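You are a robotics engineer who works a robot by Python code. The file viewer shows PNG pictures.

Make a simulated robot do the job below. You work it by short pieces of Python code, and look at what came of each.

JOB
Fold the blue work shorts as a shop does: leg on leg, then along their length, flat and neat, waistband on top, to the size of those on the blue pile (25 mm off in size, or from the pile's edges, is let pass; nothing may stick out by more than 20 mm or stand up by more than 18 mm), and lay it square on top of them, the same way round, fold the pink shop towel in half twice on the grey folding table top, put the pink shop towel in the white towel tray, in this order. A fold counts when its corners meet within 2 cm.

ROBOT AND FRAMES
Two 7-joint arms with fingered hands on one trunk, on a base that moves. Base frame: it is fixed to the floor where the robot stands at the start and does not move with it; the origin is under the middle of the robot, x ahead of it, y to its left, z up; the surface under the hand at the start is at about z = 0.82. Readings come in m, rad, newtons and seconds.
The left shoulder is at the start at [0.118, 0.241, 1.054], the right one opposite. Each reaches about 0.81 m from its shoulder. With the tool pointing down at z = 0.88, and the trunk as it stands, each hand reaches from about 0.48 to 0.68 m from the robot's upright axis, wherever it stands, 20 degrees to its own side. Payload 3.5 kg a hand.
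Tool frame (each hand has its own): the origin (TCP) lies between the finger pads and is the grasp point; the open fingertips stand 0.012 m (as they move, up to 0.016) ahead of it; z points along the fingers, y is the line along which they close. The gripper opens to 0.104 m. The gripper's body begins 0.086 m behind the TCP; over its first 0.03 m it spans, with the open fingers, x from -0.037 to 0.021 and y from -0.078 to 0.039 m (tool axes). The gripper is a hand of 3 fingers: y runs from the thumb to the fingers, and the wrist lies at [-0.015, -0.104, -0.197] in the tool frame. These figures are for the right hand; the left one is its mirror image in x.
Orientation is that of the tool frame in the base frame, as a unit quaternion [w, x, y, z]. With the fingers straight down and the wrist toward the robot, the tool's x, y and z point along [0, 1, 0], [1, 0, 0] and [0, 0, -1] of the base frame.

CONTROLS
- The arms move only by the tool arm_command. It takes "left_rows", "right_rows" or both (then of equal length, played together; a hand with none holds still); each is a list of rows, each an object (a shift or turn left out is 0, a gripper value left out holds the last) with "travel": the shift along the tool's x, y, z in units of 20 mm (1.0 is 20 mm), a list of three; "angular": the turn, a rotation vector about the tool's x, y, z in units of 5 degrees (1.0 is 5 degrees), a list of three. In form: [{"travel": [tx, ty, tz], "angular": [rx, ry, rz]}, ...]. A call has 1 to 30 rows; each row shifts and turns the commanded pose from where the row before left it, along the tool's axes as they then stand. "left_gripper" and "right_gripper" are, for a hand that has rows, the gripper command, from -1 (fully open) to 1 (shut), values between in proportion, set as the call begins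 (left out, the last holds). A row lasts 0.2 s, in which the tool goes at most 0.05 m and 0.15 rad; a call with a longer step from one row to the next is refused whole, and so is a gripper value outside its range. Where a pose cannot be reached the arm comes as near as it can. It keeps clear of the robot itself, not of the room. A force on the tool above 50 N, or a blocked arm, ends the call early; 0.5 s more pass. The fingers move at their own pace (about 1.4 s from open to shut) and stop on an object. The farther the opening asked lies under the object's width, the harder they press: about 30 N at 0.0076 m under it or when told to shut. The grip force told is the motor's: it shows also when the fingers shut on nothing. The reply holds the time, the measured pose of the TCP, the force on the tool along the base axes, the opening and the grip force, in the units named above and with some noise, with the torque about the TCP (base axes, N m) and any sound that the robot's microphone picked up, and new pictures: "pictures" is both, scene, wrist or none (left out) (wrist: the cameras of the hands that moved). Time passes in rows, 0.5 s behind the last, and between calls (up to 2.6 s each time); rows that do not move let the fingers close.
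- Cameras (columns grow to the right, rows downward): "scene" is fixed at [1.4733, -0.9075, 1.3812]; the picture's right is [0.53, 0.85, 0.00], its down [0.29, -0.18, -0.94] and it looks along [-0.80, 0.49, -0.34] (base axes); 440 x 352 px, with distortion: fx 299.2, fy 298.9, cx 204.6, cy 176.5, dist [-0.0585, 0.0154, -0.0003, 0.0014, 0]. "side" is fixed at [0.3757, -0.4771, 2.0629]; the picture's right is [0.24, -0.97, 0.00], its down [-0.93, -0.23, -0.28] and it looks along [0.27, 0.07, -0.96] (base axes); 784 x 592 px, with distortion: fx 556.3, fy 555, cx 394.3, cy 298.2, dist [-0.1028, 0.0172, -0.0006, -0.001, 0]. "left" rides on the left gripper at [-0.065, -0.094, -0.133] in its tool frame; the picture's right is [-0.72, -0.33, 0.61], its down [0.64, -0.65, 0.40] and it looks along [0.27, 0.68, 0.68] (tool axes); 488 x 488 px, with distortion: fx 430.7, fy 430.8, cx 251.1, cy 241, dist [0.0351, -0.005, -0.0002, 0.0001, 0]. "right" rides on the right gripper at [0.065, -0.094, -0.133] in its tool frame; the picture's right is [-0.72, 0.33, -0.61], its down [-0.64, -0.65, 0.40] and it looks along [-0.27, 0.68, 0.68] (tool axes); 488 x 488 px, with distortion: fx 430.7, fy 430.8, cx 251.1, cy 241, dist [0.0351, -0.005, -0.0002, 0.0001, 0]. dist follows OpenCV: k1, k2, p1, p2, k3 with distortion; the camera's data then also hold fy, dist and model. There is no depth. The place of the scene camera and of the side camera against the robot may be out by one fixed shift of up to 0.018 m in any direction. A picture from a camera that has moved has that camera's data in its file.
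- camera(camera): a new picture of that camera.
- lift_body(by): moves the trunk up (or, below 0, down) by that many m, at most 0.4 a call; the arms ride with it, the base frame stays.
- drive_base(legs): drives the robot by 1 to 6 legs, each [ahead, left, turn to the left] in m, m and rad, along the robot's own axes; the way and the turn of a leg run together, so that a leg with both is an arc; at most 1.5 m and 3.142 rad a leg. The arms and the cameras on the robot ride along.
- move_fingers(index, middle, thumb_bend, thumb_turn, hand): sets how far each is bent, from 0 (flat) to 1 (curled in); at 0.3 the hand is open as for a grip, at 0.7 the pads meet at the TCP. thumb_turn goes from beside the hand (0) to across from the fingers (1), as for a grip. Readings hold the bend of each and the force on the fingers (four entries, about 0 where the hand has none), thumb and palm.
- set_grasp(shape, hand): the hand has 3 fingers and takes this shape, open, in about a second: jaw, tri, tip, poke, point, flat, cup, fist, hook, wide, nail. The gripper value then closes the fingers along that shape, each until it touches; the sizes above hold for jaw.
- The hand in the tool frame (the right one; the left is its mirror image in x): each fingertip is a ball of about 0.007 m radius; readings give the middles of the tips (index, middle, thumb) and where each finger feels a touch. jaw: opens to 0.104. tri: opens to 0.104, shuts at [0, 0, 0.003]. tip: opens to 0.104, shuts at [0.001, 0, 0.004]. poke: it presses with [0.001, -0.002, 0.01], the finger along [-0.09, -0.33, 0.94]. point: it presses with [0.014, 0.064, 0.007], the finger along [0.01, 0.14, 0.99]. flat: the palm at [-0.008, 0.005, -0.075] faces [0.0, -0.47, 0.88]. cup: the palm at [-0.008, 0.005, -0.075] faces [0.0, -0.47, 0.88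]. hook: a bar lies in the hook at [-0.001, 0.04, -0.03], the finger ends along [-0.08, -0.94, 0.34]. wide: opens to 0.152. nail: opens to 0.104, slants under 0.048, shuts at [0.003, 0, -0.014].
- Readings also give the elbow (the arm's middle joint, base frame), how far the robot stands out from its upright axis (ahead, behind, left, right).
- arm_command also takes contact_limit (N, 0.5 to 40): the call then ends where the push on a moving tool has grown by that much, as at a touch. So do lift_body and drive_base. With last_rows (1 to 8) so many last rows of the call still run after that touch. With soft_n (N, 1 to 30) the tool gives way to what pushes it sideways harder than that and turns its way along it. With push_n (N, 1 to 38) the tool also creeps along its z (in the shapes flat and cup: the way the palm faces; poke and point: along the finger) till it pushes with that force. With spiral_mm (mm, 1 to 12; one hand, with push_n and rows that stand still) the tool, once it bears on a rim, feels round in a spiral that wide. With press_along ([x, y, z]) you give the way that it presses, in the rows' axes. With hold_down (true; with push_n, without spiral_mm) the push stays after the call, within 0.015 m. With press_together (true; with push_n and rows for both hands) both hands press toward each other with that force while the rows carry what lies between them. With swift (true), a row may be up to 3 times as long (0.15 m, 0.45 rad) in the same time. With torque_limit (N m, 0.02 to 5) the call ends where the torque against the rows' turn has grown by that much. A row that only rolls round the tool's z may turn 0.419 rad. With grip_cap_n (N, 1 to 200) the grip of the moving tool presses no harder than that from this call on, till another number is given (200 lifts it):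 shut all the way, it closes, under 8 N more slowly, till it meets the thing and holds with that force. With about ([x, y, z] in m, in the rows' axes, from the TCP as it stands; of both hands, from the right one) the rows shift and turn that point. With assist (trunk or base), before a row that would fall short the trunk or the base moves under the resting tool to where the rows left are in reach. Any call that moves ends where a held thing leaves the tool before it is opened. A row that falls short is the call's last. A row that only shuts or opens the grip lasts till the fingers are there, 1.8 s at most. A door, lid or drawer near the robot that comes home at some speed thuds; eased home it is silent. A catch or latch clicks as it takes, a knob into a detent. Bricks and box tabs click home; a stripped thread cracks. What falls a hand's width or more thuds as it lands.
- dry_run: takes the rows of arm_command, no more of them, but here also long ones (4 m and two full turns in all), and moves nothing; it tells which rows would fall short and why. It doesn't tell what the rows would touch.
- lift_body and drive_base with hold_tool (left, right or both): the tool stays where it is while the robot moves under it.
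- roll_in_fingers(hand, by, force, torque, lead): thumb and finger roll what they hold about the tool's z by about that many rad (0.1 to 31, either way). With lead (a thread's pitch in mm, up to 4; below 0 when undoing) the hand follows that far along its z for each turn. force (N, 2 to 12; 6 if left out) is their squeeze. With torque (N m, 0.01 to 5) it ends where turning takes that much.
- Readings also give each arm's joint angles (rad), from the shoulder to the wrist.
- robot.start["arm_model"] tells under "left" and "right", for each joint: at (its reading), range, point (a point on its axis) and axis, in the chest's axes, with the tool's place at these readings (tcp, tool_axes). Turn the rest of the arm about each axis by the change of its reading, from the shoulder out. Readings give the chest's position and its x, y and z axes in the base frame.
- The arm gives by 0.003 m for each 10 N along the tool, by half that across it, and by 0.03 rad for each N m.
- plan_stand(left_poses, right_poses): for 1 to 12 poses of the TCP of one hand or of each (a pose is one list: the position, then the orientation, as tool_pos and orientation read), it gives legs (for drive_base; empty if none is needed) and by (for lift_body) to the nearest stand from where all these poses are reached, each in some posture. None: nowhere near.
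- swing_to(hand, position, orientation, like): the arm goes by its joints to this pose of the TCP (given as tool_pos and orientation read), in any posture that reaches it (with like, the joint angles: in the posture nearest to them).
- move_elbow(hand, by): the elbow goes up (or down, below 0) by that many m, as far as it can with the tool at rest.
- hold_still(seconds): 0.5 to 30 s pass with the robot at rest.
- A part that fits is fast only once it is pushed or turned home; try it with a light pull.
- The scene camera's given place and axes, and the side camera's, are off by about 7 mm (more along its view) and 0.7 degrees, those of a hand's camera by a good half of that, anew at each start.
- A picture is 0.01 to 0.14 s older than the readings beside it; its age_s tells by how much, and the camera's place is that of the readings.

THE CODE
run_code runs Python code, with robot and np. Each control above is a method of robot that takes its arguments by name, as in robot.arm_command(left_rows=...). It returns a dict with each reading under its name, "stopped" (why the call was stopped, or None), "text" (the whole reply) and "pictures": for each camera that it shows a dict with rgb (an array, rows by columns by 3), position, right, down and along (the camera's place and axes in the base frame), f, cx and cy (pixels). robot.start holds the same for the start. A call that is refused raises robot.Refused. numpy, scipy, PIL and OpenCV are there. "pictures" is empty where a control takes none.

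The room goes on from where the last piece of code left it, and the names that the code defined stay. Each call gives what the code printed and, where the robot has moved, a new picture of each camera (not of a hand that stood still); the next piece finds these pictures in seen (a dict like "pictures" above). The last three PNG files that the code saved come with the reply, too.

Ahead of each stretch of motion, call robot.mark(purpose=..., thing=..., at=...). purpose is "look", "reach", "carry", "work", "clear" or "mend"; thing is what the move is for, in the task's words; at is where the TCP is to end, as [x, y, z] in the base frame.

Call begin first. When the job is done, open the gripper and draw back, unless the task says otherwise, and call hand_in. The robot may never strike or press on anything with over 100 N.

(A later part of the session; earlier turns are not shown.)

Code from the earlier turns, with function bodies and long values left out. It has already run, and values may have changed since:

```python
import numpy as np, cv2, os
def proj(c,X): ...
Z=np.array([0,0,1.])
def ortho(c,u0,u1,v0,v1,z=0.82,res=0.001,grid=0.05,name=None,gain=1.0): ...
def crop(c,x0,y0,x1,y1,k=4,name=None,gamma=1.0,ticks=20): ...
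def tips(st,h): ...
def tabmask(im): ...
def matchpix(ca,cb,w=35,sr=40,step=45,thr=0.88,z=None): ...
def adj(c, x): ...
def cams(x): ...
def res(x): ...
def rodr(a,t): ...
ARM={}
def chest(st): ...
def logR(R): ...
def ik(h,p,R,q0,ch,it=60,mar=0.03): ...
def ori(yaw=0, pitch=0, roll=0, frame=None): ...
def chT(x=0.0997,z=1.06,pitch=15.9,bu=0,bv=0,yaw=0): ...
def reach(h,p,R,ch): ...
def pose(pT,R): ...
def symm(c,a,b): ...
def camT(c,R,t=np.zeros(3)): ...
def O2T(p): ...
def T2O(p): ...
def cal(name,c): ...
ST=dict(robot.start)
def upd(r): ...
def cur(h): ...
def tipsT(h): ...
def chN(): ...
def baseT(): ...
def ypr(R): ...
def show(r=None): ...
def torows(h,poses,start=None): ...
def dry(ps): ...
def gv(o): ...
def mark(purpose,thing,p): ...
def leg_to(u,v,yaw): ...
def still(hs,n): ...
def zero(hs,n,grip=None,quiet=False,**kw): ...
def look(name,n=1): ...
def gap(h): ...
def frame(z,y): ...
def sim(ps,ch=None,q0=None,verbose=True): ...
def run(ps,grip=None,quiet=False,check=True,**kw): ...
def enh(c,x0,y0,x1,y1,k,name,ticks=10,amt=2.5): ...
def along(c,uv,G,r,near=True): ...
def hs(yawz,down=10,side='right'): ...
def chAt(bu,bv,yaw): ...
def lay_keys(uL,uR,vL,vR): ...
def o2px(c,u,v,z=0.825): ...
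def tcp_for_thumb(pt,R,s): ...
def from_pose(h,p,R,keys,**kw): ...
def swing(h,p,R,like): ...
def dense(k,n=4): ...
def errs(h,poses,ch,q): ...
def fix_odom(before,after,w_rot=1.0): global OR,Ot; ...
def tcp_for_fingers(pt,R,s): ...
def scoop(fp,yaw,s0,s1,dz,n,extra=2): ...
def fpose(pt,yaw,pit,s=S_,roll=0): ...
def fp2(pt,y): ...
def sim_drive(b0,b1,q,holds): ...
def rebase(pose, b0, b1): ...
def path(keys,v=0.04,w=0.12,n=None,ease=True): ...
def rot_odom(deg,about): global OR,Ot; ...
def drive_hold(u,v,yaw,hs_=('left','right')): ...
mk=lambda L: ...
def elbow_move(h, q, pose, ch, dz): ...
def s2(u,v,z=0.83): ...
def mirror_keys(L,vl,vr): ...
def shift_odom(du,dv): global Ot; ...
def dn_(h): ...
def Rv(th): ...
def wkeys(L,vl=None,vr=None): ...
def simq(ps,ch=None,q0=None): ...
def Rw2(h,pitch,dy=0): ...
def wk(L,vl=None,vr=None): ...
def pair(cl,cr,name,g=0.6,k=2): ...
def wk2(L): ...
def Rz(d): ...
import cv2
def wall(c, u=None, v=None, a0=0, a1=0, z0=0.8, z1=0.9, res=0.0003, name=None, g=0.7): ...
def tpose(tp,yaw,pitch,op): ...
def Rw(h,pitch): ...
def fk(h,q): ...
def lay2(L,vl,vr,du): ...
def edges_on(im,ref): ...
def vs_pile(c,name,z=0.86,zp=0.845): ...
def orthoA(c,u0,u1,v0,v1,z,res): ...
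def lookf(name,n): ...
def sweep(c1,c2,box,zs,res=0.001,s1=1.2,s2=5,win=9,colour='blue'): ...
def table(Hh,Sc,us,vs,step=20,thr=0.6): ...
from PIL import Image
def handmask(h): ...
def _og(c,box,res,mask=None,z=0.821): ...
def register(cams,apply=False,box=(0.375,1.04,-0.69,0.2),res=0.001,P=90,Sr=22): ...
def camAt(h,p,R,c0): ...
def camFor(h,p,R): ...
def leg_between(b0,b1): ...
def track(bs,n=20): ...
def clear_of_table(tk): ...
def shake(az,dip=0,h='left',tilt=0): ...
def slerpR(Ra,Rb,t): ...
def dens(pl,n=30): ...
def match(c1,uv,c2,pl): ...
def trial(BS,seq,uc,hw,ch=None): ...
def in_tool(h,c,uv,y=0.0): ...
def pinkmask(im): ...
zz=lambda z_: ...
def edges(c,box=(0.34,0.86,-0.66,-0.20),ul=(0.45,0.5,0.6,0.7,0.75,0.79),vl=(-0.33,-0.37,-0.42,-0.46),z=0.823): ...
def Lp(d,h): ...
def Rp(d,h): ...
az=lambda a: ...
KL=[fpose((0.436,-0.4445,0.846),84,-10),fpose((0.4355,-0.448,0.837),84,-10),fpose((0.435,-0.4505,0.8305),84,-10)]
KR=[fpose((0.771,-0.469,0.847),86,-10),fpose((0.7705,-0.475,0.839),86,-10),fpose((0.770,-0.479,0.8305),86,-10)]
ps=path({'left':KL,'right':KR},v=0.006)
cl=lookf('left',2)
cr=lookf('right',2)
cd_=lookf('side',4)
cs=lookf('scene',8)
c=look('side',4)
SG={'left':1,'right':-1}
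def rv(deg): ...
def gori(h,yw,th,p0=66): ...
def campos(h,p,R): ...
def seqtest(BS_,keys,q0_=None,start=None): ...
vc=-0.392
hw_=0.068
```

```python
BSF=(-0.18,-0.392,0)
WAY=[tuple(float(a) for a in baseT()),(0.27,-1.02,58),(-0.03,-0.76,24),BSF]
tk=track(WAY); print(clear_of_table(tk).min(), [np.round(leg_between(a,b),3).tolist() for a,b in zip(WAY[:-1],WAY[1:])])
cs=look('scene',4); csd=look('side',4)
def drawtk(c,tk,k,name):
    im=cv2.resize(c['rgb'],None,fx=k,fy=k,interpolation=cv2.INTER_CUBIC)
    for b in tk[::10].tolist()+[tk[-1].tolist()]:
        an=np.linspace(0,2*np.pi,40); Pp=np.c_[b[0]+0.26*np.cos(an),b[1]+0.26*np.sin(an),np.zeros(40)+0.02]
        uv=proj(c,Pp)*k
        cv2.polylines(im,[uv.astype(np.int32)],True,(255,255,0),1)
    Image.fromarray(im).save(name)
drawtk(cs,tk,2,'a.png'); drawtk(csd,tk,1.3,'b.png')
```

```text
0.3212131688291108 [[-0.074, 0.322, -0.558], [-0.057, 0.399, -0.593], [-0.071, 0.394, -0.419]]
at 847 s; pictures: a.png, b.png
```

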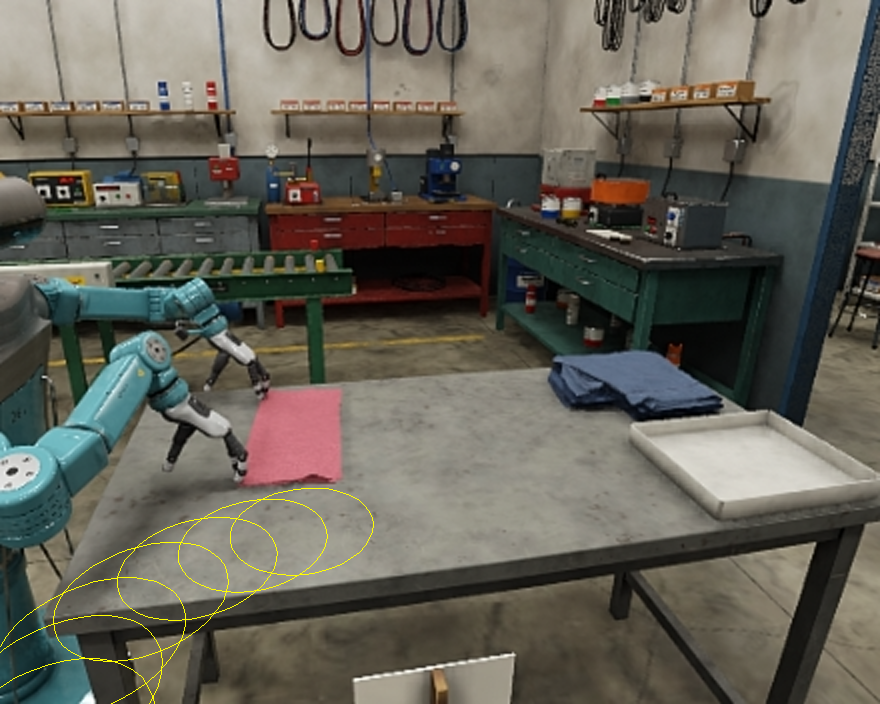

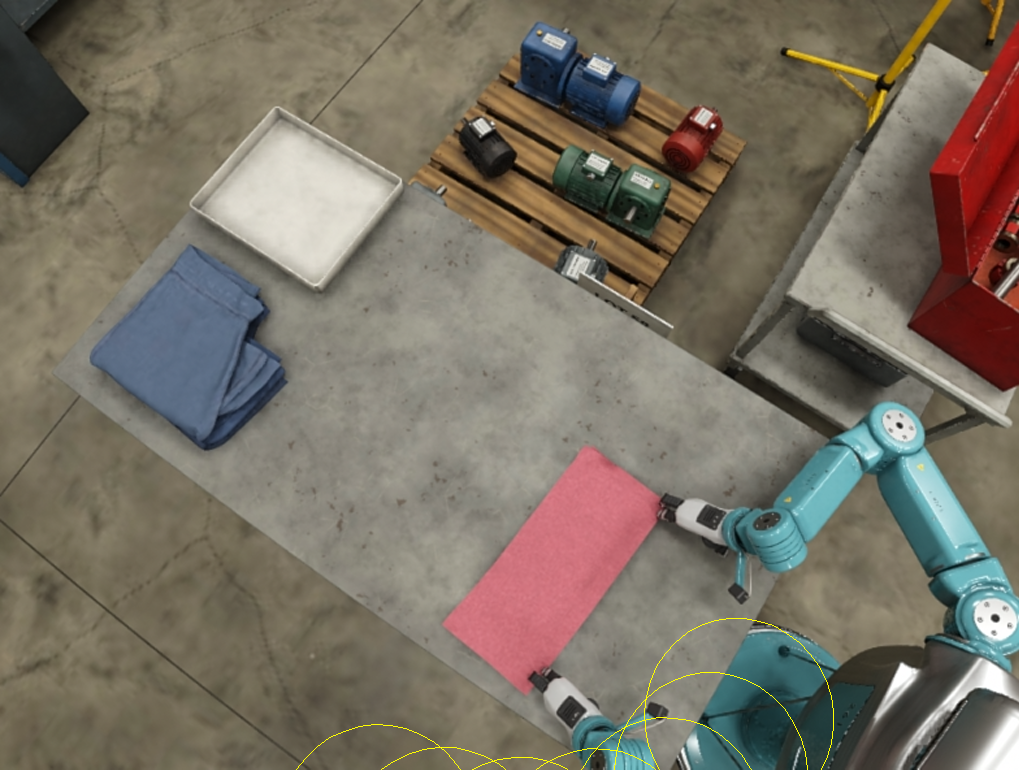

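```python
YW=25
HOV={h:fpose((0.447,-0.367+SG[h]*0.070,0.915),-SG[h]*YW,-8) for h in SG}
KK={}
for h in SG:
    p_,R_=cur(h); KK[h]=[(p_+zz(0.025),R_),rebase(HOV[h],BSF,baseT())]
ps=path(KK,v=0.035,w=0.10)
dry(ps)
mark('clear','pink shop towel',KK['left'][-1][0])
run(ps)
mark('reach','pink shop towel',HOV['left'][0])
WAY[0]=tuple(float(a) for a in baseT())
r=upd(robot.drive_base(legs=[leg_between(a,b) for a,b in zip(WAY[:-1],WAY[1:])]))
show(r)
cl=look('left',4);cr=look('right',4)
o=register({'left':cl,'right':cr})
pair(cl,cr,'a.png')
```

```text
dry: 8 rows; every row is in reach
left fingertips at the last pose, as now bent (base frame): [[0.312, -0.57, 0.916], [0.301, -0.558, 0.915], [0.225, -0.647, 0.934]]
right fingertips at the last pose, as now bent (base frame): [[0.435, -0.617, 0.916], [0.452, -0.615, 0.915], [0.45, -0.732, 0.933]]
left [ 0.4772 -0.4611  0.9269] [64.7 -7.9 -0.1] F [-0.1  0.9  0.9] open 0.1014 grip 0.0 ff [0.1, 0.1, 0.1, 0.1, 0.0, 0.0] elb [ 0.21 -0.65  1.02]
right [ 0.6665 -0.465   0.9272] [114.8  -8.4   0.2] F [ 0.2  0.1 -0.4] open 0.0986 grip 0.1 ff [0.0, 0.0, 0.0, 0.0, 0.0, 0.0] elb [ 0.94 -0.64  1.03]
t 848.9 base [ 0.596 -1.038 89.998] chest [ 0.5955 -0.9393  1.0605]
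left [ 0.4156 -0.2894  0.9269] [-26.4  -7.9  -0.1] F [-0.8  0.2  0.6] open 0.1014 grip 0.1 ff [0.0, 0.0, 0.0, 0.0, 0.0, 0.0] elb [ 0.23 -0.02  1.02]
right [ 0.4096 -0.4769  0.9286] [23.7 -8.3  0.2] F [-0.9  0.5  0.3] open 0.0986 grip 0.0 ff [0.0, 0.0, 0.0, 0.1, 0.1, 0.0] elb [ 0.23 -0.76  1.04]
t 855.4 base [-0.162 -0.395 -1.332] chest [-0.0657 -0.3984  1.0598]
too few []
at 855 s; pictures: scene, right, left, side, a.png
```

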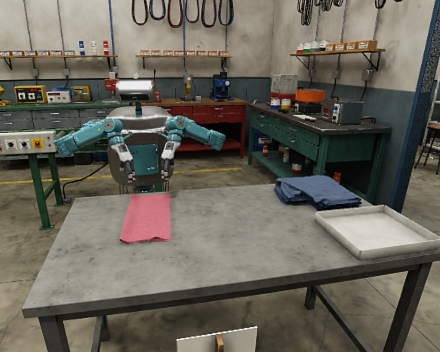

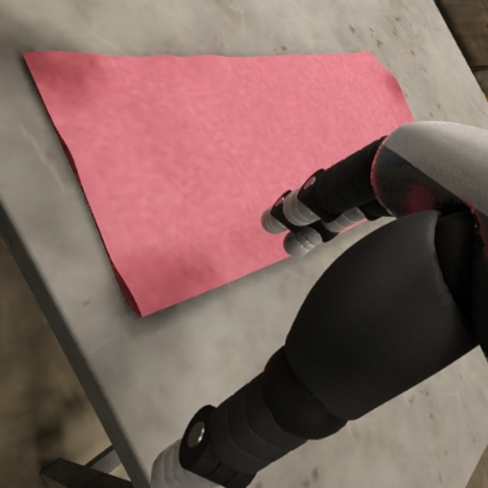

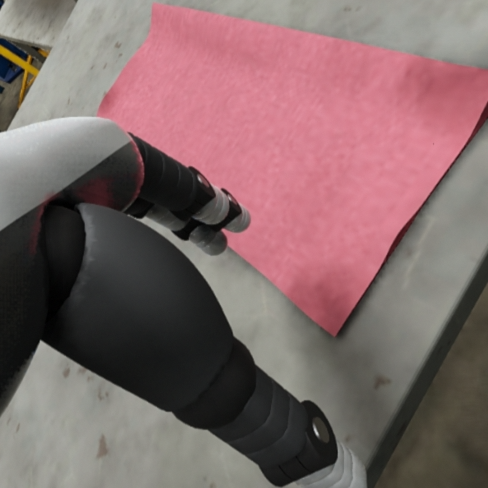

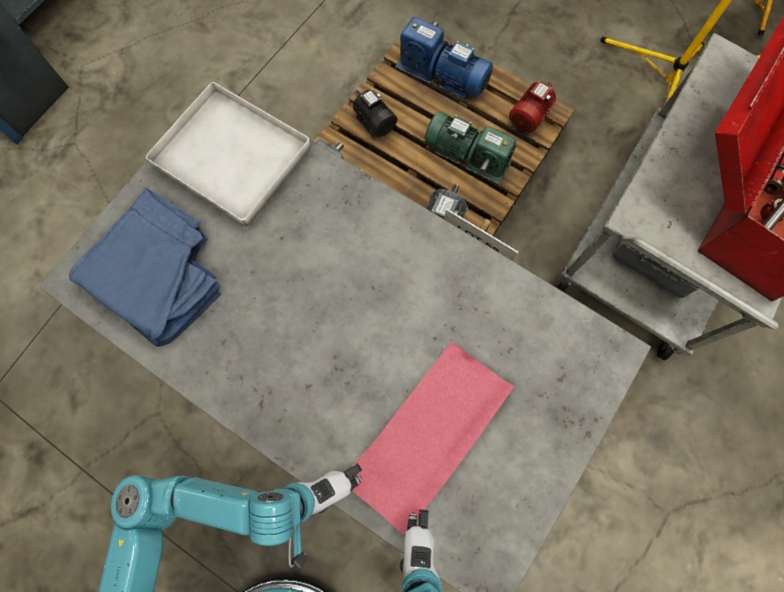

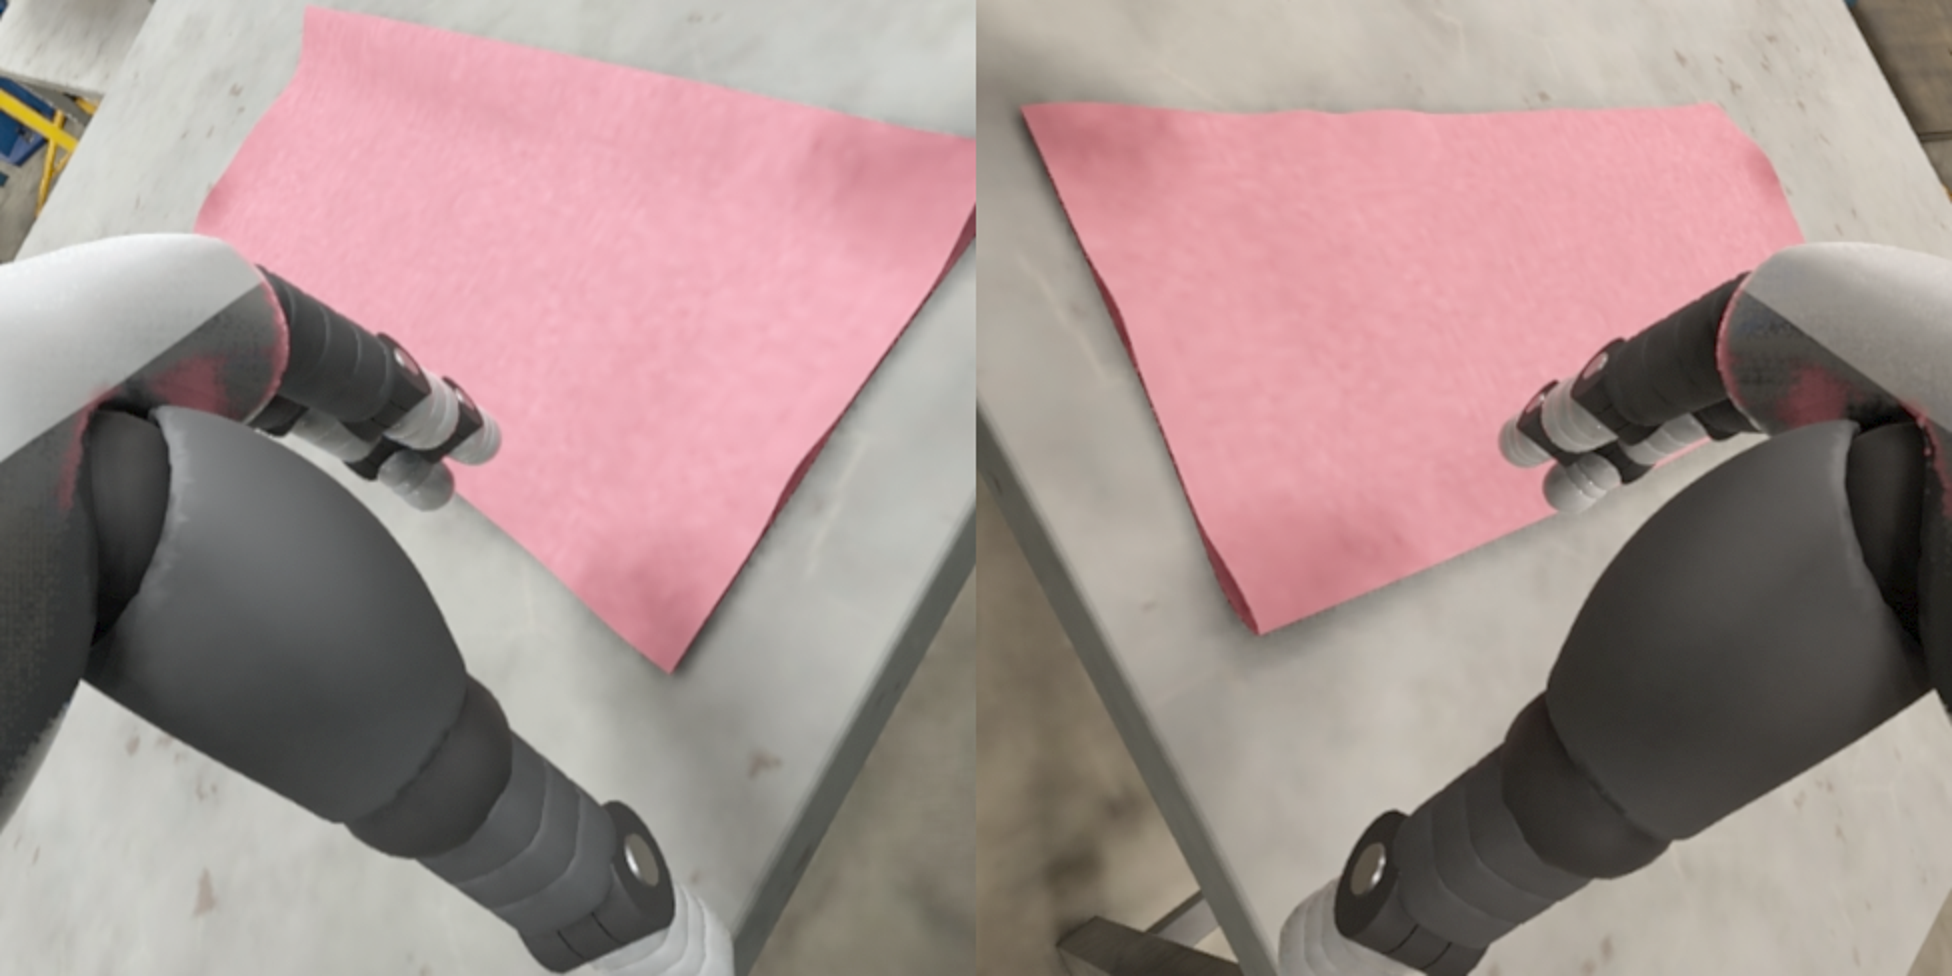

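```python
csd=look('side',6)
ims=[ortho(c,0.32,0.85,-0.56,-0.2,z=0.823,res=0.0007,grid=0.05) for c in (csd,cl,cr)]
Image.fromarray(np.hstack(ims)).save('a.png')
for nm,c in (('side',csd),('left',cl),('right',cr)):
    print(nm); edges(c,ul=(0.43,0.45,0.5,0.6,0.7,0.75),vl=(-0.30,-0.33,-0.37,-0.42,-0.44))
```

```text
side
u 0.43 v from -0.3115 to -0.4385 w 0.127
u 0.45 v from -0.2995 to -0.4505 w 0.151
u 0.5 v from -0.2855 to -0.4615 w 0.176
u 0.6 v from -0.294 to -0.47 w 0.176
u 0.7 v from -0.301 to -0.4765 w 0.1755
u 0.75 v from -0.305 to -0.48 w 0.175
v -0.3 u from 0.4405 to 0.688 l 0.2475
v -0.33 u from 0.4045 to 0.8005 l 0.396
v -0.37 u from 0.4015 to 0.795 l 0.3935
v -0.42 u from 0.3955 to 0.793 l 0.3975
v -0.44 u from 0.393 to 0.791 l 0.398
left
u 0.43 v from -0.311 to -0.469 w 0.158
u 0.45 v from -0.288 to -0.471 w 0.183
u 0.5 v from -0.2975 to -0.4785 w 0.181
u 0.6 v from -0.342 to -0.492 w 0.15
u 0.7 v from -0.332 to -0.5045 w 0.1725
u 0.75 v from -0.3605 to -0.5105 w 0.15
v -0.3 u from 0.432 to 0.5175 l 0.0855
v -0.33 u from 0.428 to 0.698 l 0.27
v -0.37 u from 0.4235 to 0.8335 l 0.41
v -0.42 u from 0.416 to 0.829 l 0.413
v -0.44 u from 0.4125 to 0.824 l 0.4115
right
u 0.43 v from -0.306 to -0.4625 w 0.1565
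u 0.45 v from -0.286 to -0.466 w 0.18
u 0.5 v from -0.296 to -0.4735 w 0.1775
u 0.6 v from -0.3095 to -0.436 w 0.1265
u 0.7 v from -0.321 to -0.455 w 0.134
u 0.75 v from -0.3265 to -0.428 w 0.1015
v -0.3 u from 0.431 to 0.5375 l 0.1065
v -0.33 u from 0.4275 to 0.803 l 0.3755
v -0.37 u from 0.423 to 0.8365 l 0.4135
v -0.42 u from 0.4155 to 0.8285 l 0.413
v -0.44 u from 0.414 to 0.724 l 0.31
at 855 s; pictures: a.png
```

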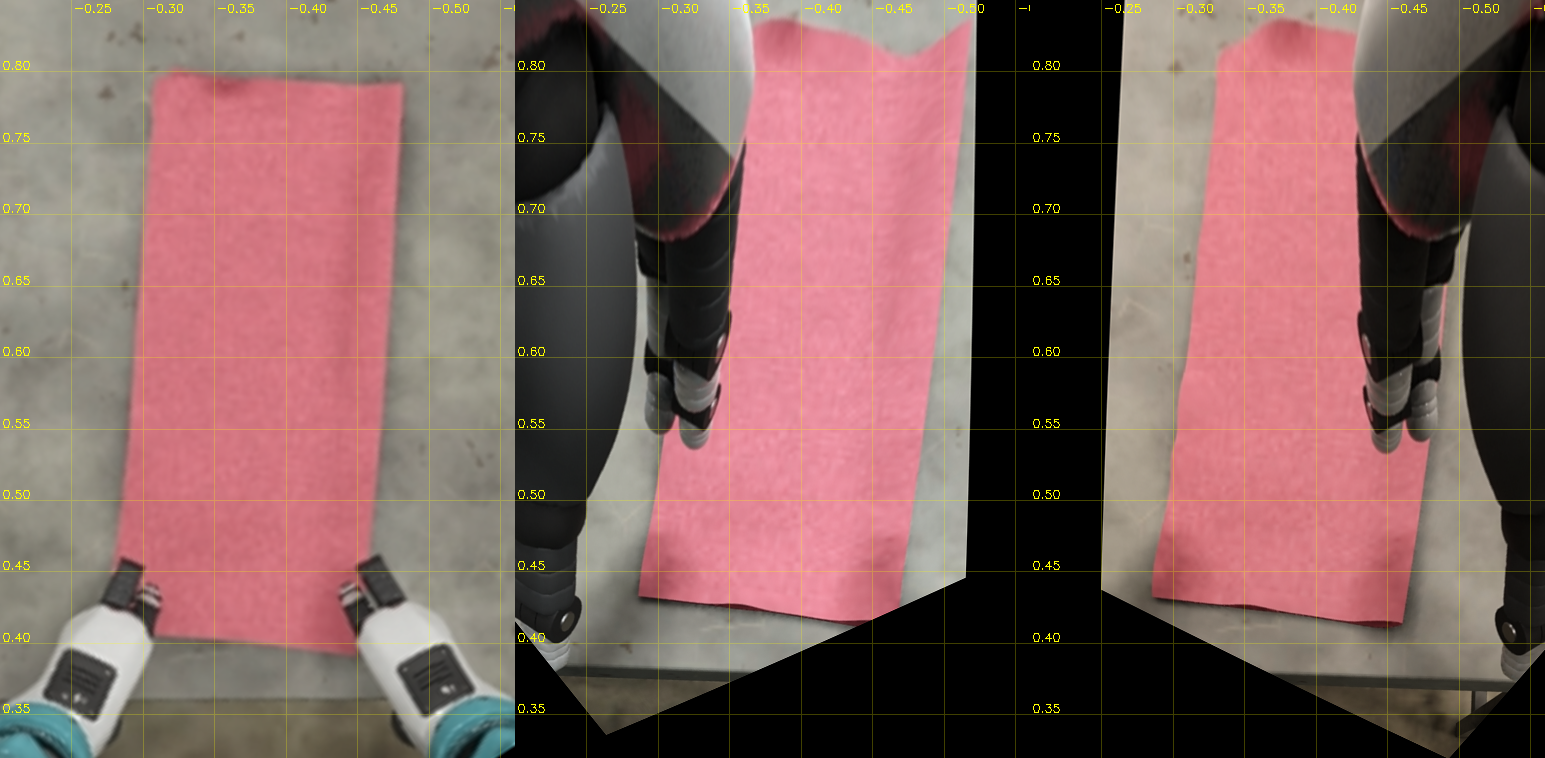

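```python
rot_odom(1.7,np.array([0.42,-0.38]) if False else np.array([0.42,-0.38,0])); shift_odom(-0.019,0.010)
cl=look('left',6);cr=look('right',6)
o=register({'left':cl,'right':cr},P=50,Sr=14,box=(0.365,1.04,-0.69,0.2))
ims=[ortho(c,0.32,1.08,-0.62,-0.14,z=0.821,res=0.0009,grid=0.05) for c in (csd,cl,cr)]
Image.fromarray(np.hstack(ims)).save('a.png')
for nm,c in (('left',cl),('right',cr)):
    print(nm); edges(c,ul=(0.43,0.45,0.5,0.6,0.7,0.75),vl=(-0.30,-0.33,-0.37,-0.42,-0.44),z=0.826)
print(o.round(3))
show()
```

```text
left 3 at [ 0.596 -0.079] shift [-0.004  0.004] sd [0.0005 0.    ]
right 2 at [ 0.664 -0.469] shift [0.0015 0.0035] sd [0.0015 0.0015]
centre [ 0.623 -0.235] du,dv [-0.0016  0.0038] rot deg 0.66
left
u 0.43 v from -0.278 to -0.458 w 0.18
u 0.45 v from -0.281 to -0.4605 w 0.1795
u 0.5 v from -0.2885 to -0.4665 w 0.178
u 0.6 v from -0.3345 to -0.4765 w 0.142
u 0.7 v from -0.3265 to -0.4855 w 0.159
u 0.75 v from -0.343 to -0.49 w 0.147
v -0.3 u from 0.408 to 0.534 l 0.126
v -0.33 u from 0.4055 to 0.705 l 0.2995
v -0.37 u from 0.402 to 0.8115 l 0.4095
v -0.42 u from 0.3955 to 0.799 l 0.4035
v -0.44 u from 0.3995 to 0.79 l 0.3905
right
u 0.43 v from -0.2775 to -0.4545 w 0.177
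u 0.45 v from -0.281 to -0.457 w 0.176
u 0.5 v from -0.2875 to -0.463 w 0.1755
u 0.6 v from -0.2985 to -0.472 w 0.1735
u 0.7 v from -0.306 to -0.4225 w 0.1165
u 0.75 v from -0.3105 to -0.4075 w 0.097
v -0.3 u from 0.4075 to 0.6295 l 0.222
v -0.33 u from 0.405 to 0.7975 l 0.3925
v -0.37 u from 0.4015 to 0.8095 l 0.408
v -0.42 u from 0.3955 to 0.585 l 0.1895
v -0.44 u from 0.3945 to 0.6755 l 0.281
[[ 1.     0.641 -0.064 -0.004  0.004  0.868]
 [ 1.     0.596 -0.064 -0.004  0.004  0.889]
 [ 1.     0.551 -0.109 -0.003  0.004  0.915]
 [ 0.     0.776 -0.289  0.     0.005  0.914]
 [ 0.     0.551 -0.649  0.003  0.002  0.814]]
left [ 0.3939 -0.2796  0.9269] [-24.7  -7.9  -0.1] F [-0.8  0.2  0.6] open 0.1014 grip 0.1 ff [0.0, 0.0, 0.0, 0.0, 0.0, 0.0] elb [ 0.2  -0.02  1.02]
right [ 0.3935 -0.4672  0.9286] [25.4 -8.3  0.2] F [-0.9  0.5  0.3] open 0.0986 grip 0.0 ff [0.0, 0.0, 0.0, 0.1, 0.1, 0.0] elb [ 0.22 -0.75  1.04]
t 855.4 base [-0.181 -0.402  0.368] chest [-0.0839 -0.4028  1.0598]
at 855 s; pictures: a.png
```

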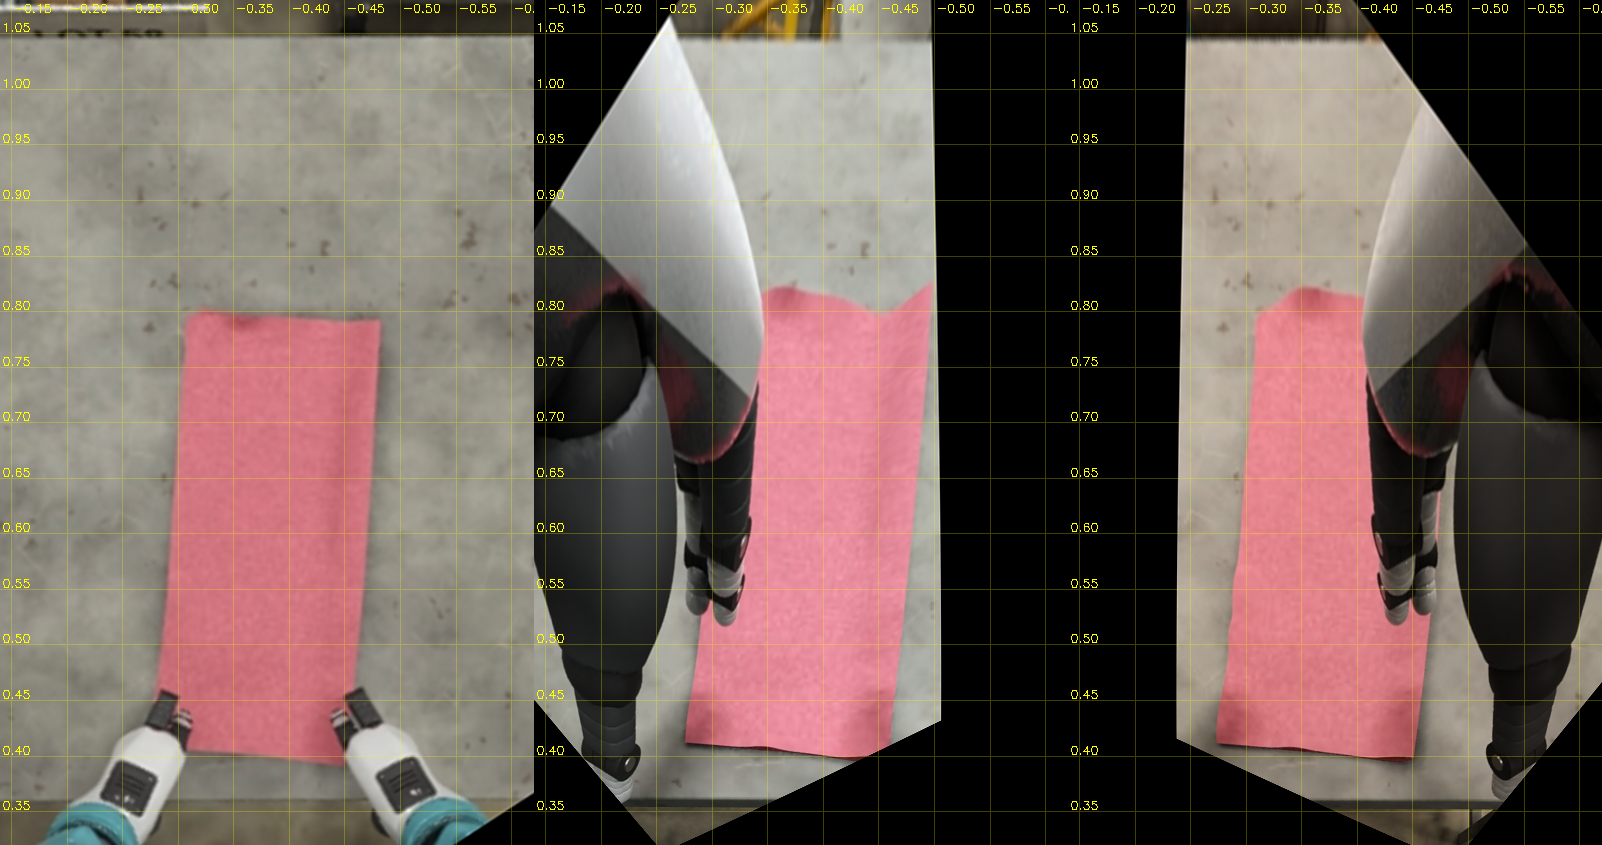

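```python
rot_odom(0.4,np.array([0.42,-0.38,0])); shift_odom(0.0,0.002)
PRS={'left':np.array([0.454,-0.303,0.836]),'right':np.array([0.440,-0.436,0.836])}
ps=path({h:[fpose(PRS[h]+zz(0.025),-SG[h]*YW,-8),fpose(PRS[h],-SG[h]*YW,-8)] for h in SG},v=0.025)
mark('reach','pink shop towel',ps['left'][-1][0])
run(ps,quiet=True)
mark('work','pink shop towel',fpose((0.374,-0.329,0.83),-YW,-8)[0])
zero(['left','right'],4,push_n=5,press_along=dn_('left'),hold_down=True)
print(tipsT('left'),tipsT('right'))
cl=look('left',2);cr=look('right',2);pair(cl,cr,'a.png')
```

```text
left [ 0.3994 -0.2767  0.8418] [-24.8  -7.8  -0. ] F [-0.2  0.5  3.5] open 0.1014 grip 0.0 ff [0.0, 0.0, 0.0, 0.1, 0.1, 0.0] elb [ 0.18 -0.01  0.98]
right [ 0.3871 -0.4625  0.8402] [25.  -7.6 -0.2] F [1.1 0.4 2.1] open 0.0982 grip 0.1 ff [0.0, 0.0, 0.0, 0.0, 0.0, 0.0] elb [ 0.21 -0.75  0.98]
t 858.1 base [-0.181 -0.404  0.768] chest [-0.0841 -0.4041  1.0599]
[[ 0.4489 -0.3064  0.8305]
 [ 0.4571 -0.291   0.829 ]
 [ 0.3457 -0.2524  0.8484]] [[ 0.4369 -0.433   0.829 ]
 [ 0.444  -0.4481  0.8295]
 [ 0.3343 -0.4878  0.8464]]
at 858 s; pictures: scene, right, left, side, a.png
```

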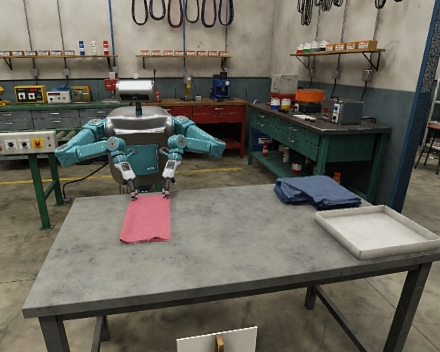

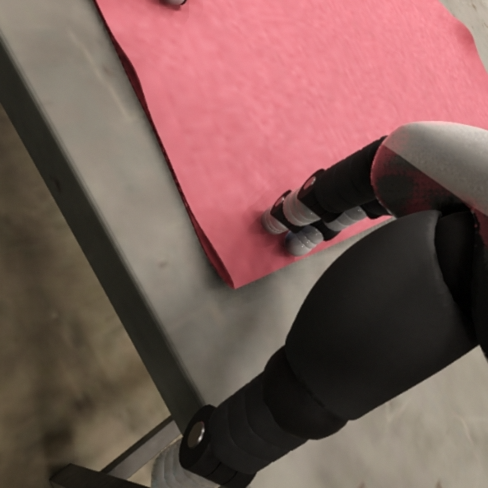

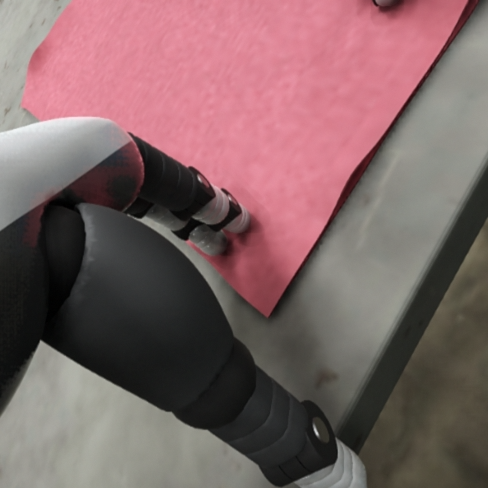

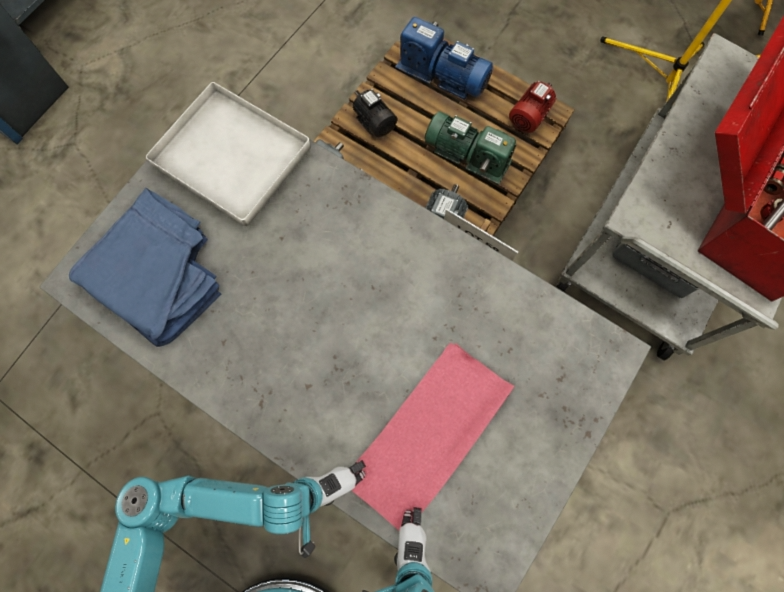

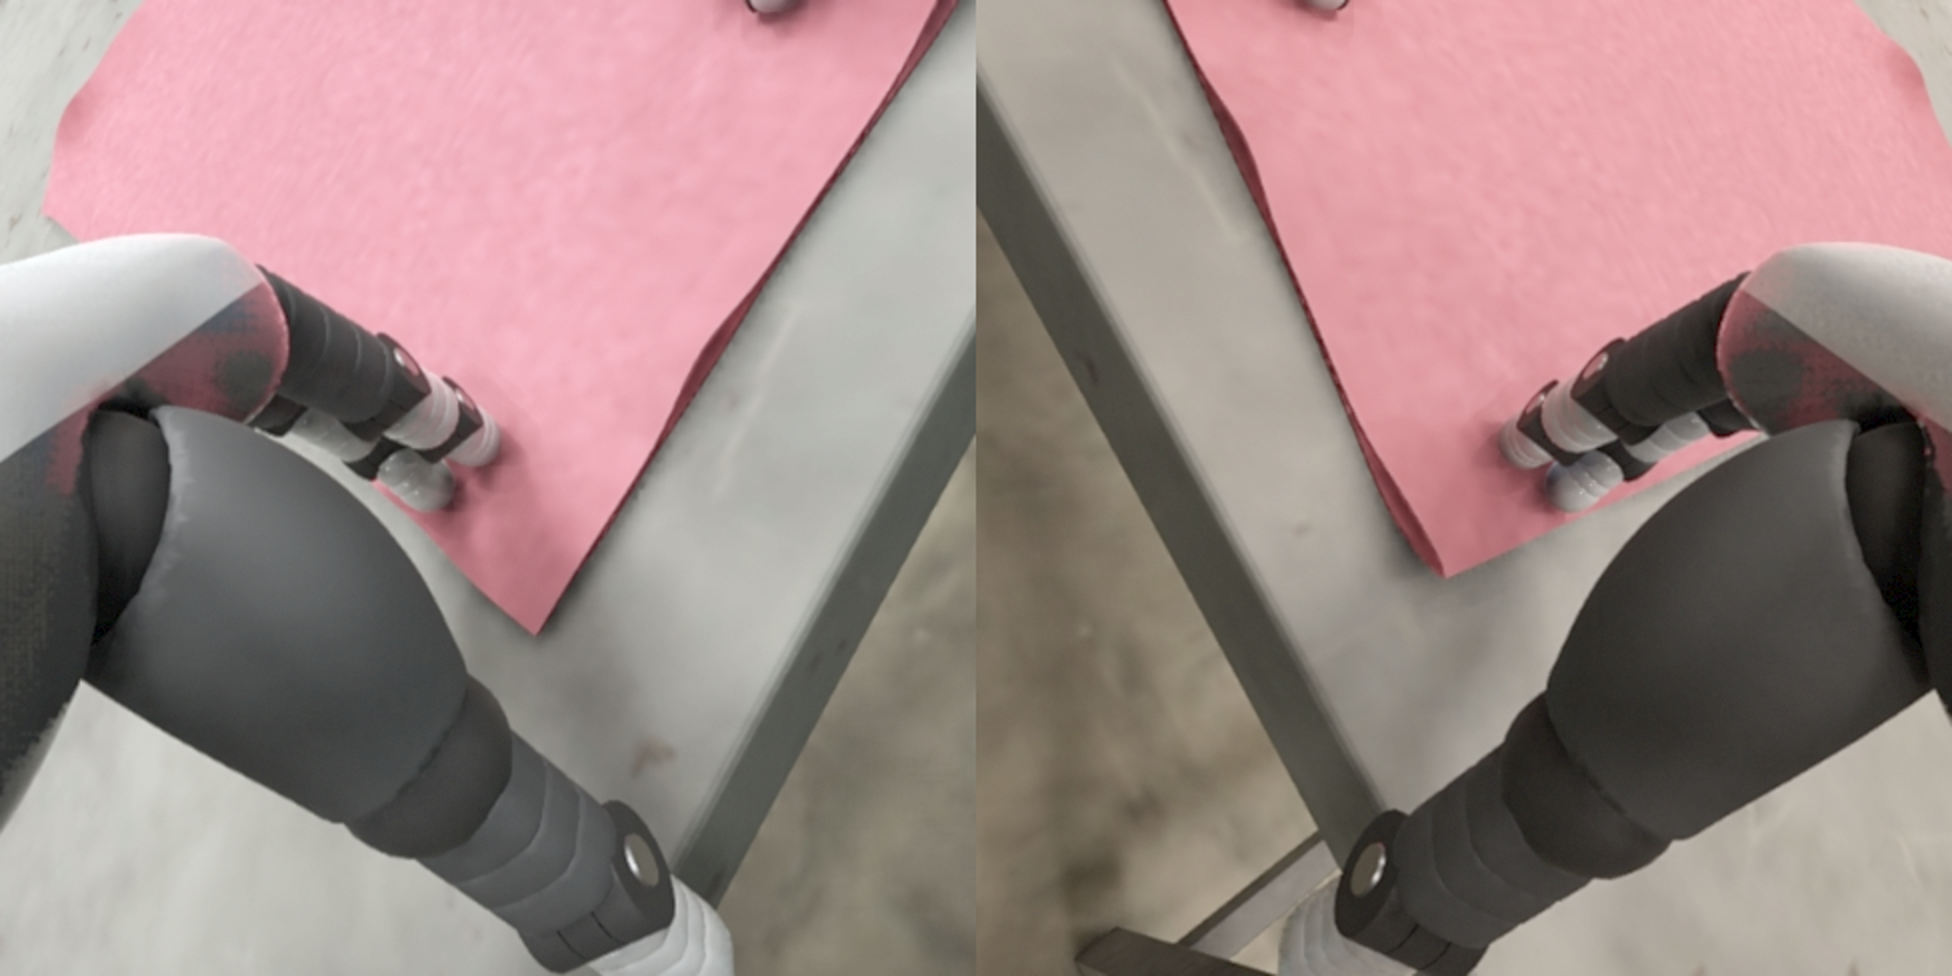

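```python
DR={'left':np.array([-0.080,-0.028,0]),'right':np.array([-0.0665,-0.029,0])}
P0_={h:cur(h) for h in SG}
def dragto(fr): return {h:[(np.r_[(P0_[h][0]+fr*DR[h])[:2],cur(h)[0][2]],rodr(Z,np.radians(4.5*fr))@P0_[h][1])] for h in SG}
ps=path(dragto(0.4),v=0.009)
print(len(ps['left']))
run(ps,push_n=5,press_along=dn_('left'),hold_down=True)
print(tipsT('left'),tipsT('right'))
cl=look('left',2);cr=look('right',2);pair(cl,cr,'a.png')
csd=look('side',4); ortho(csd,0.30,0.85,-0.56,-0.2,z=0.823,res=0.0007,name='b.png'); edges(csd)
```

```text
5
left [ 0.3671 -0.2875  0.84  ] [-23.3  -7.3  -0. ] F [1.2 0.6 4.1] open 0.0987 grip 0.1 ff [0.0, 0.0, 0.0, 0.1, 0.0, 0.0] elb [ 0.18 -0.01  0.97]
right [ 0.3605 -0.4749  0.8399] [26.7 -7.3 -0.1] F [-0.  -0.4  6.3] open 0.0989 grip 0.1 ff [0.0, 0.0, 0.1, 0.1, 0.0, 0.1] elb [ 0.2  -0.78  0.98]
t 859.6 base [-0.181 -0.404  0.768] chest [-0.0839 -0.4047  1.0598]
[[ 0.4174 -0.316   0.8292]
 [ 0.4251 -0.3014  0.8301]
 [ 0.3127 -0.2646  0.8461]] [[ 0.4095 -0.4439  0.8291]
 [ 0.4184 -0.4579  0.8279]
 [ 0.3084 -0.5016  0.8458]]
u 0.45 v from -0.292 to -0.4675 w 0.1755
u 0.5 v from -0.295 to -0.471 w 0.176
u 0.6 v from -0.2985 to -0.4745 w 0.176
u 0.7 v from -0.3015 to -0.477 w 0.1755
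u 0.75 v from -0.3025 to -0.478 w 0.1755
v -0.33 u from 0.375 to 0.7695 l 0.3945
v -0.37 u from 0.374 to 0.7665 l 0.3925
v -0.42 u from 0.3705 to 0.7665 l 0.396
v -0.46 u from 0.4295 to 0.7665 l 0.337
at 860 s; pictures: scene, right, left, side, a.png, b.png
```

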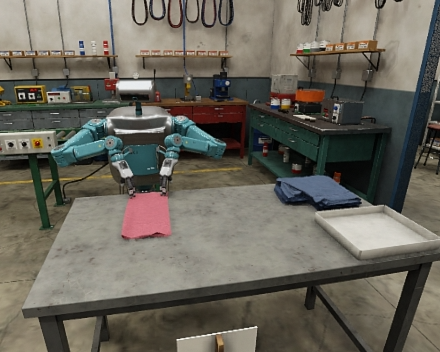

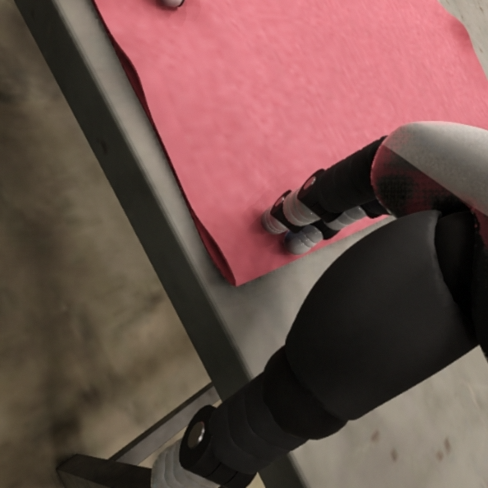

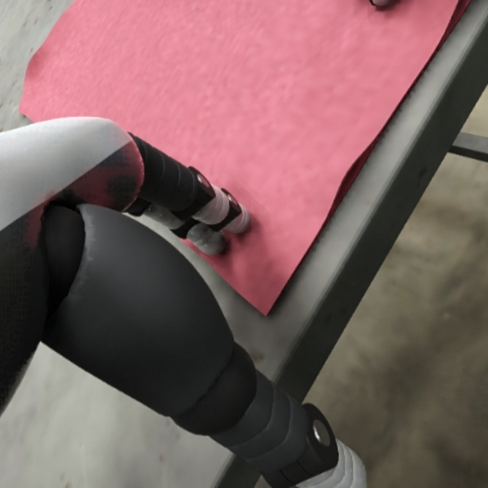

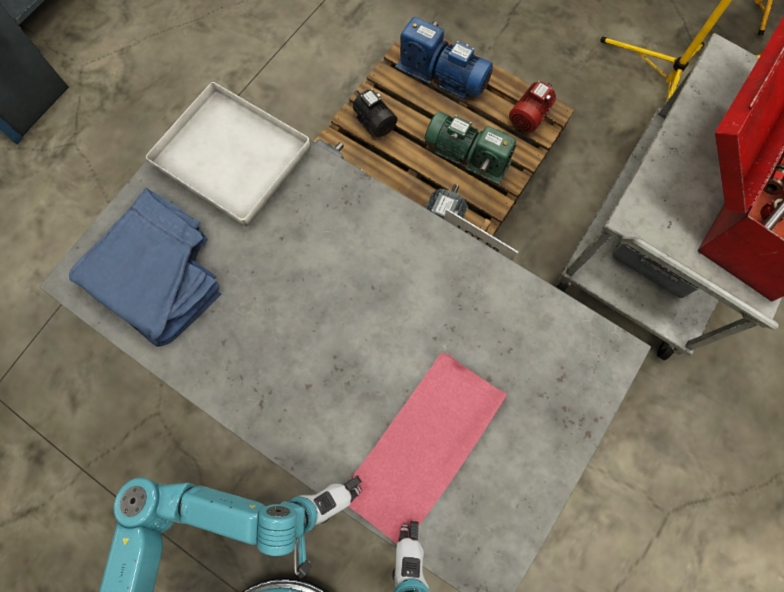

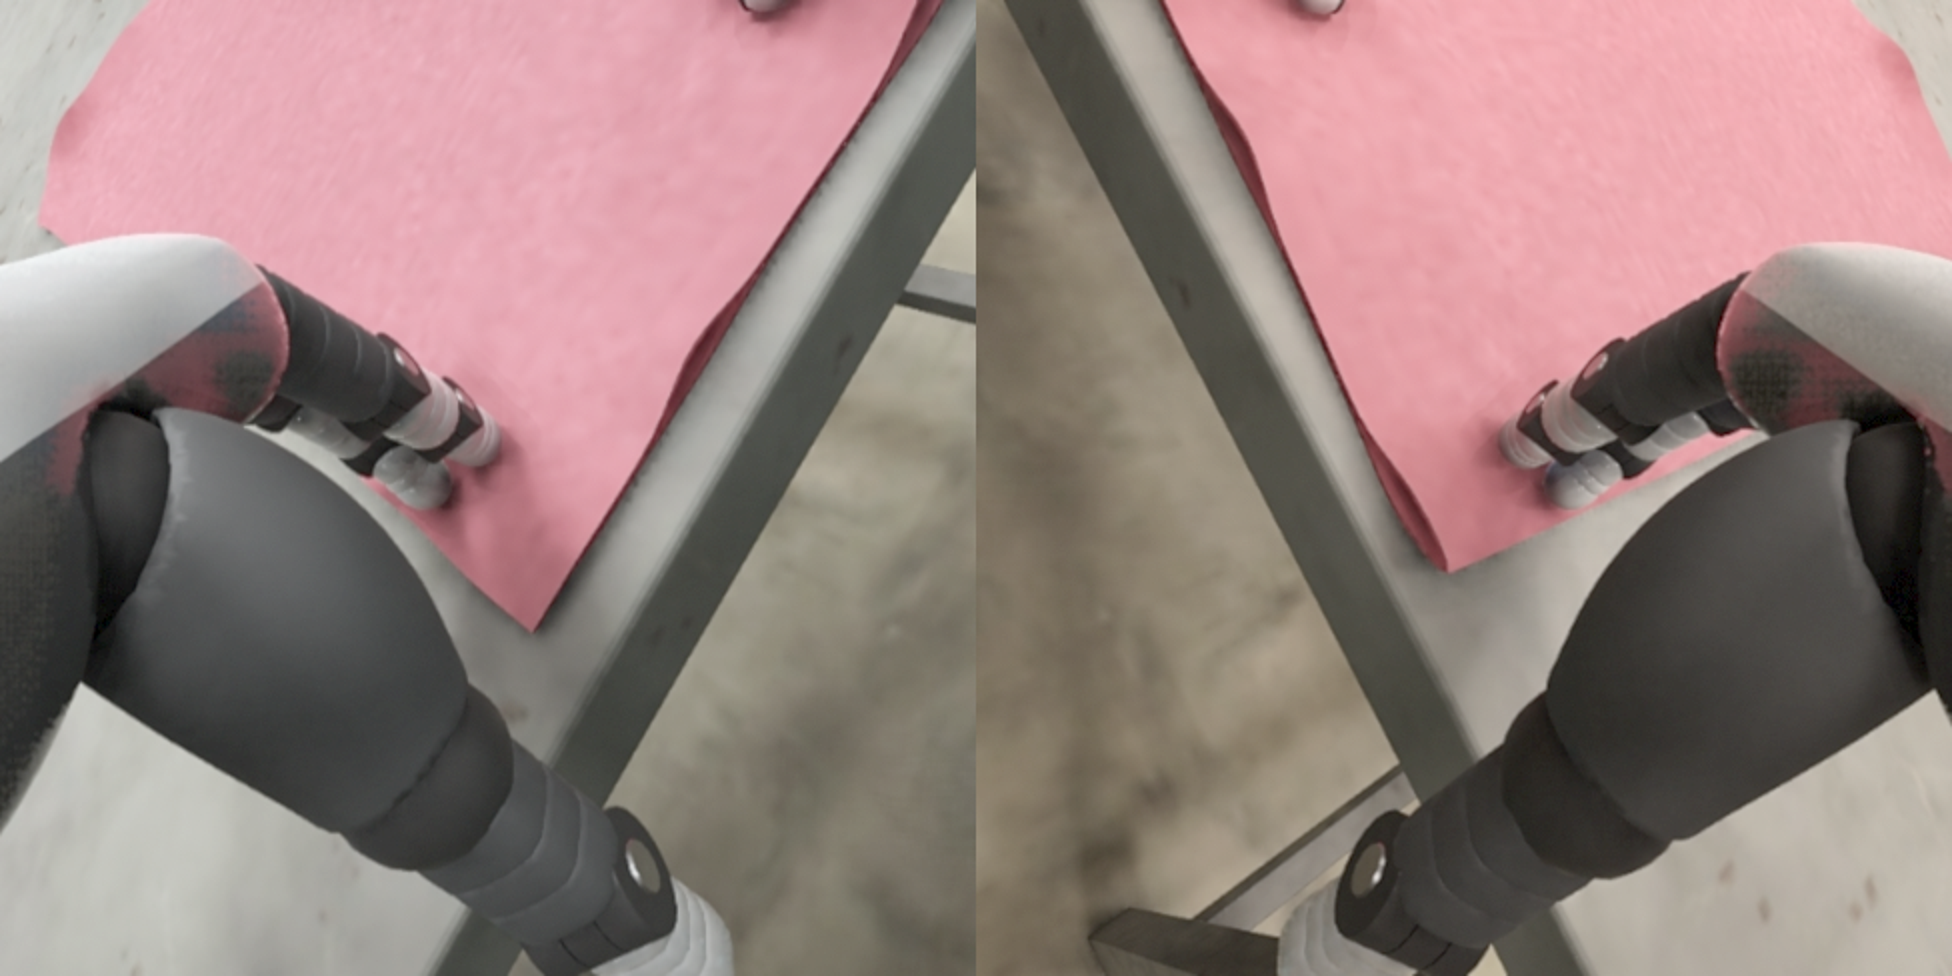

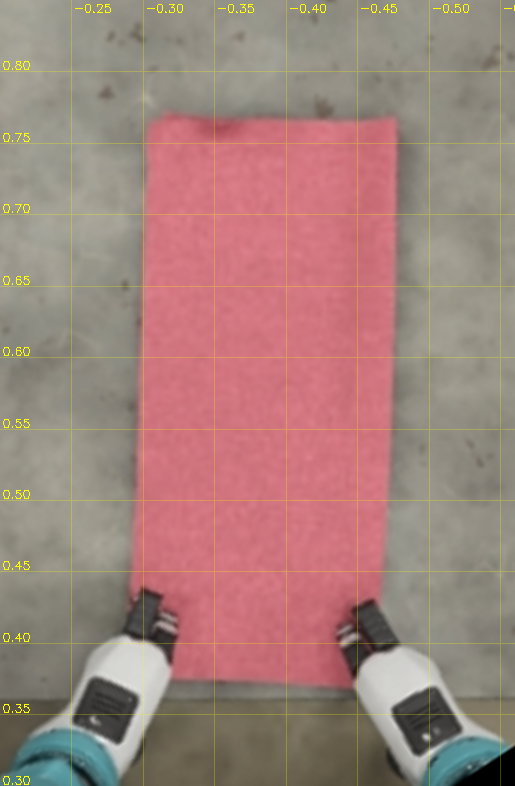

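```python
DR={'left':np.array([-0.079,-0.0235,0]),'right':np.array([-0.0675,-0.025,0])}
ps=path(dragto(1.0),v=0.009)
run(ps,push_n=5,press_along=dn_('left'),hold_down=True)
print(tipsT('left'),tipsT('right'))
cl=look('left',2);cr=look('right',2);pair(cl,cr,'a.png')
csd=look('side',4); ortho(csd,0.28,0.80,-0.56,-0.2,z=0.823,res=0.0007,name='b.png'); edges(csd,box=(0.3,0.86,-0.66,-0.2),ul=(0.4,0.45,0.5,0.6,0.7),vl=(-0.33,-0.37,-0.39,-0.42,-0.46))
```

```text
left [ 0.321  -0.3021  0.8429] [-20.  -8.   0.] F [1.5 0.8 4.4] open 0.1035 grip 0.0 ff [0.0, 0.0, 0.2, 0.1, 0.1, 0.1] elb [ 0.17 -0.01  0.97]
right [ 0.319  -0.4863  0.8398] [29.4 -7.6 -0.1] F [-0.1 -0.4  5.6] open 0.0981 grip 0.1 ff [0.0, 0.1, 0.1, 0.0, 0.0, 0.1] elb [ 0.19 -0.8   0.98]
t 861.6 base [-0.181 -0.404  0.768] chest [-0.0838 -0.4046  1.0598]
[[ 0.3727 -0.3276  0.8314]
 [ 0.3795 -0.3121  0.8306]
 [ 0.2655 -0.2824  0.8498]] [[ 0.3665 -0.4531  0.8287]
 [ 0.3745 -0.4672  0.8282]
 [ 0.2682 -0.5155  0.846 ]]
u 0.4 v from -0.301 to -0.4765 w 0.1755
u 0.45 v from -0.304 to -0.479 w 0.175
u 0.5 v from -0.305 to -0.481 w 0.176
u 0.6 v from -0.3065 to -0.482 w 0.1755
u 0.7 v from -0.308 to -0.483 w 0.175
v -0.33 u from 0.375 to 0.7255 l 0.3505
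v -0.37 u from 0.339 to 0.722 l 0.383
v -0.39 u from 0.343 to 0.723 l 0.38
v -0.42 u from 0.346 to 0.722 l 0.376
v -0.46 u from 0.3825 to 0.7225 l 0.34
at 862 s; pictures: scene, right, left, side, a.png, b.png
```

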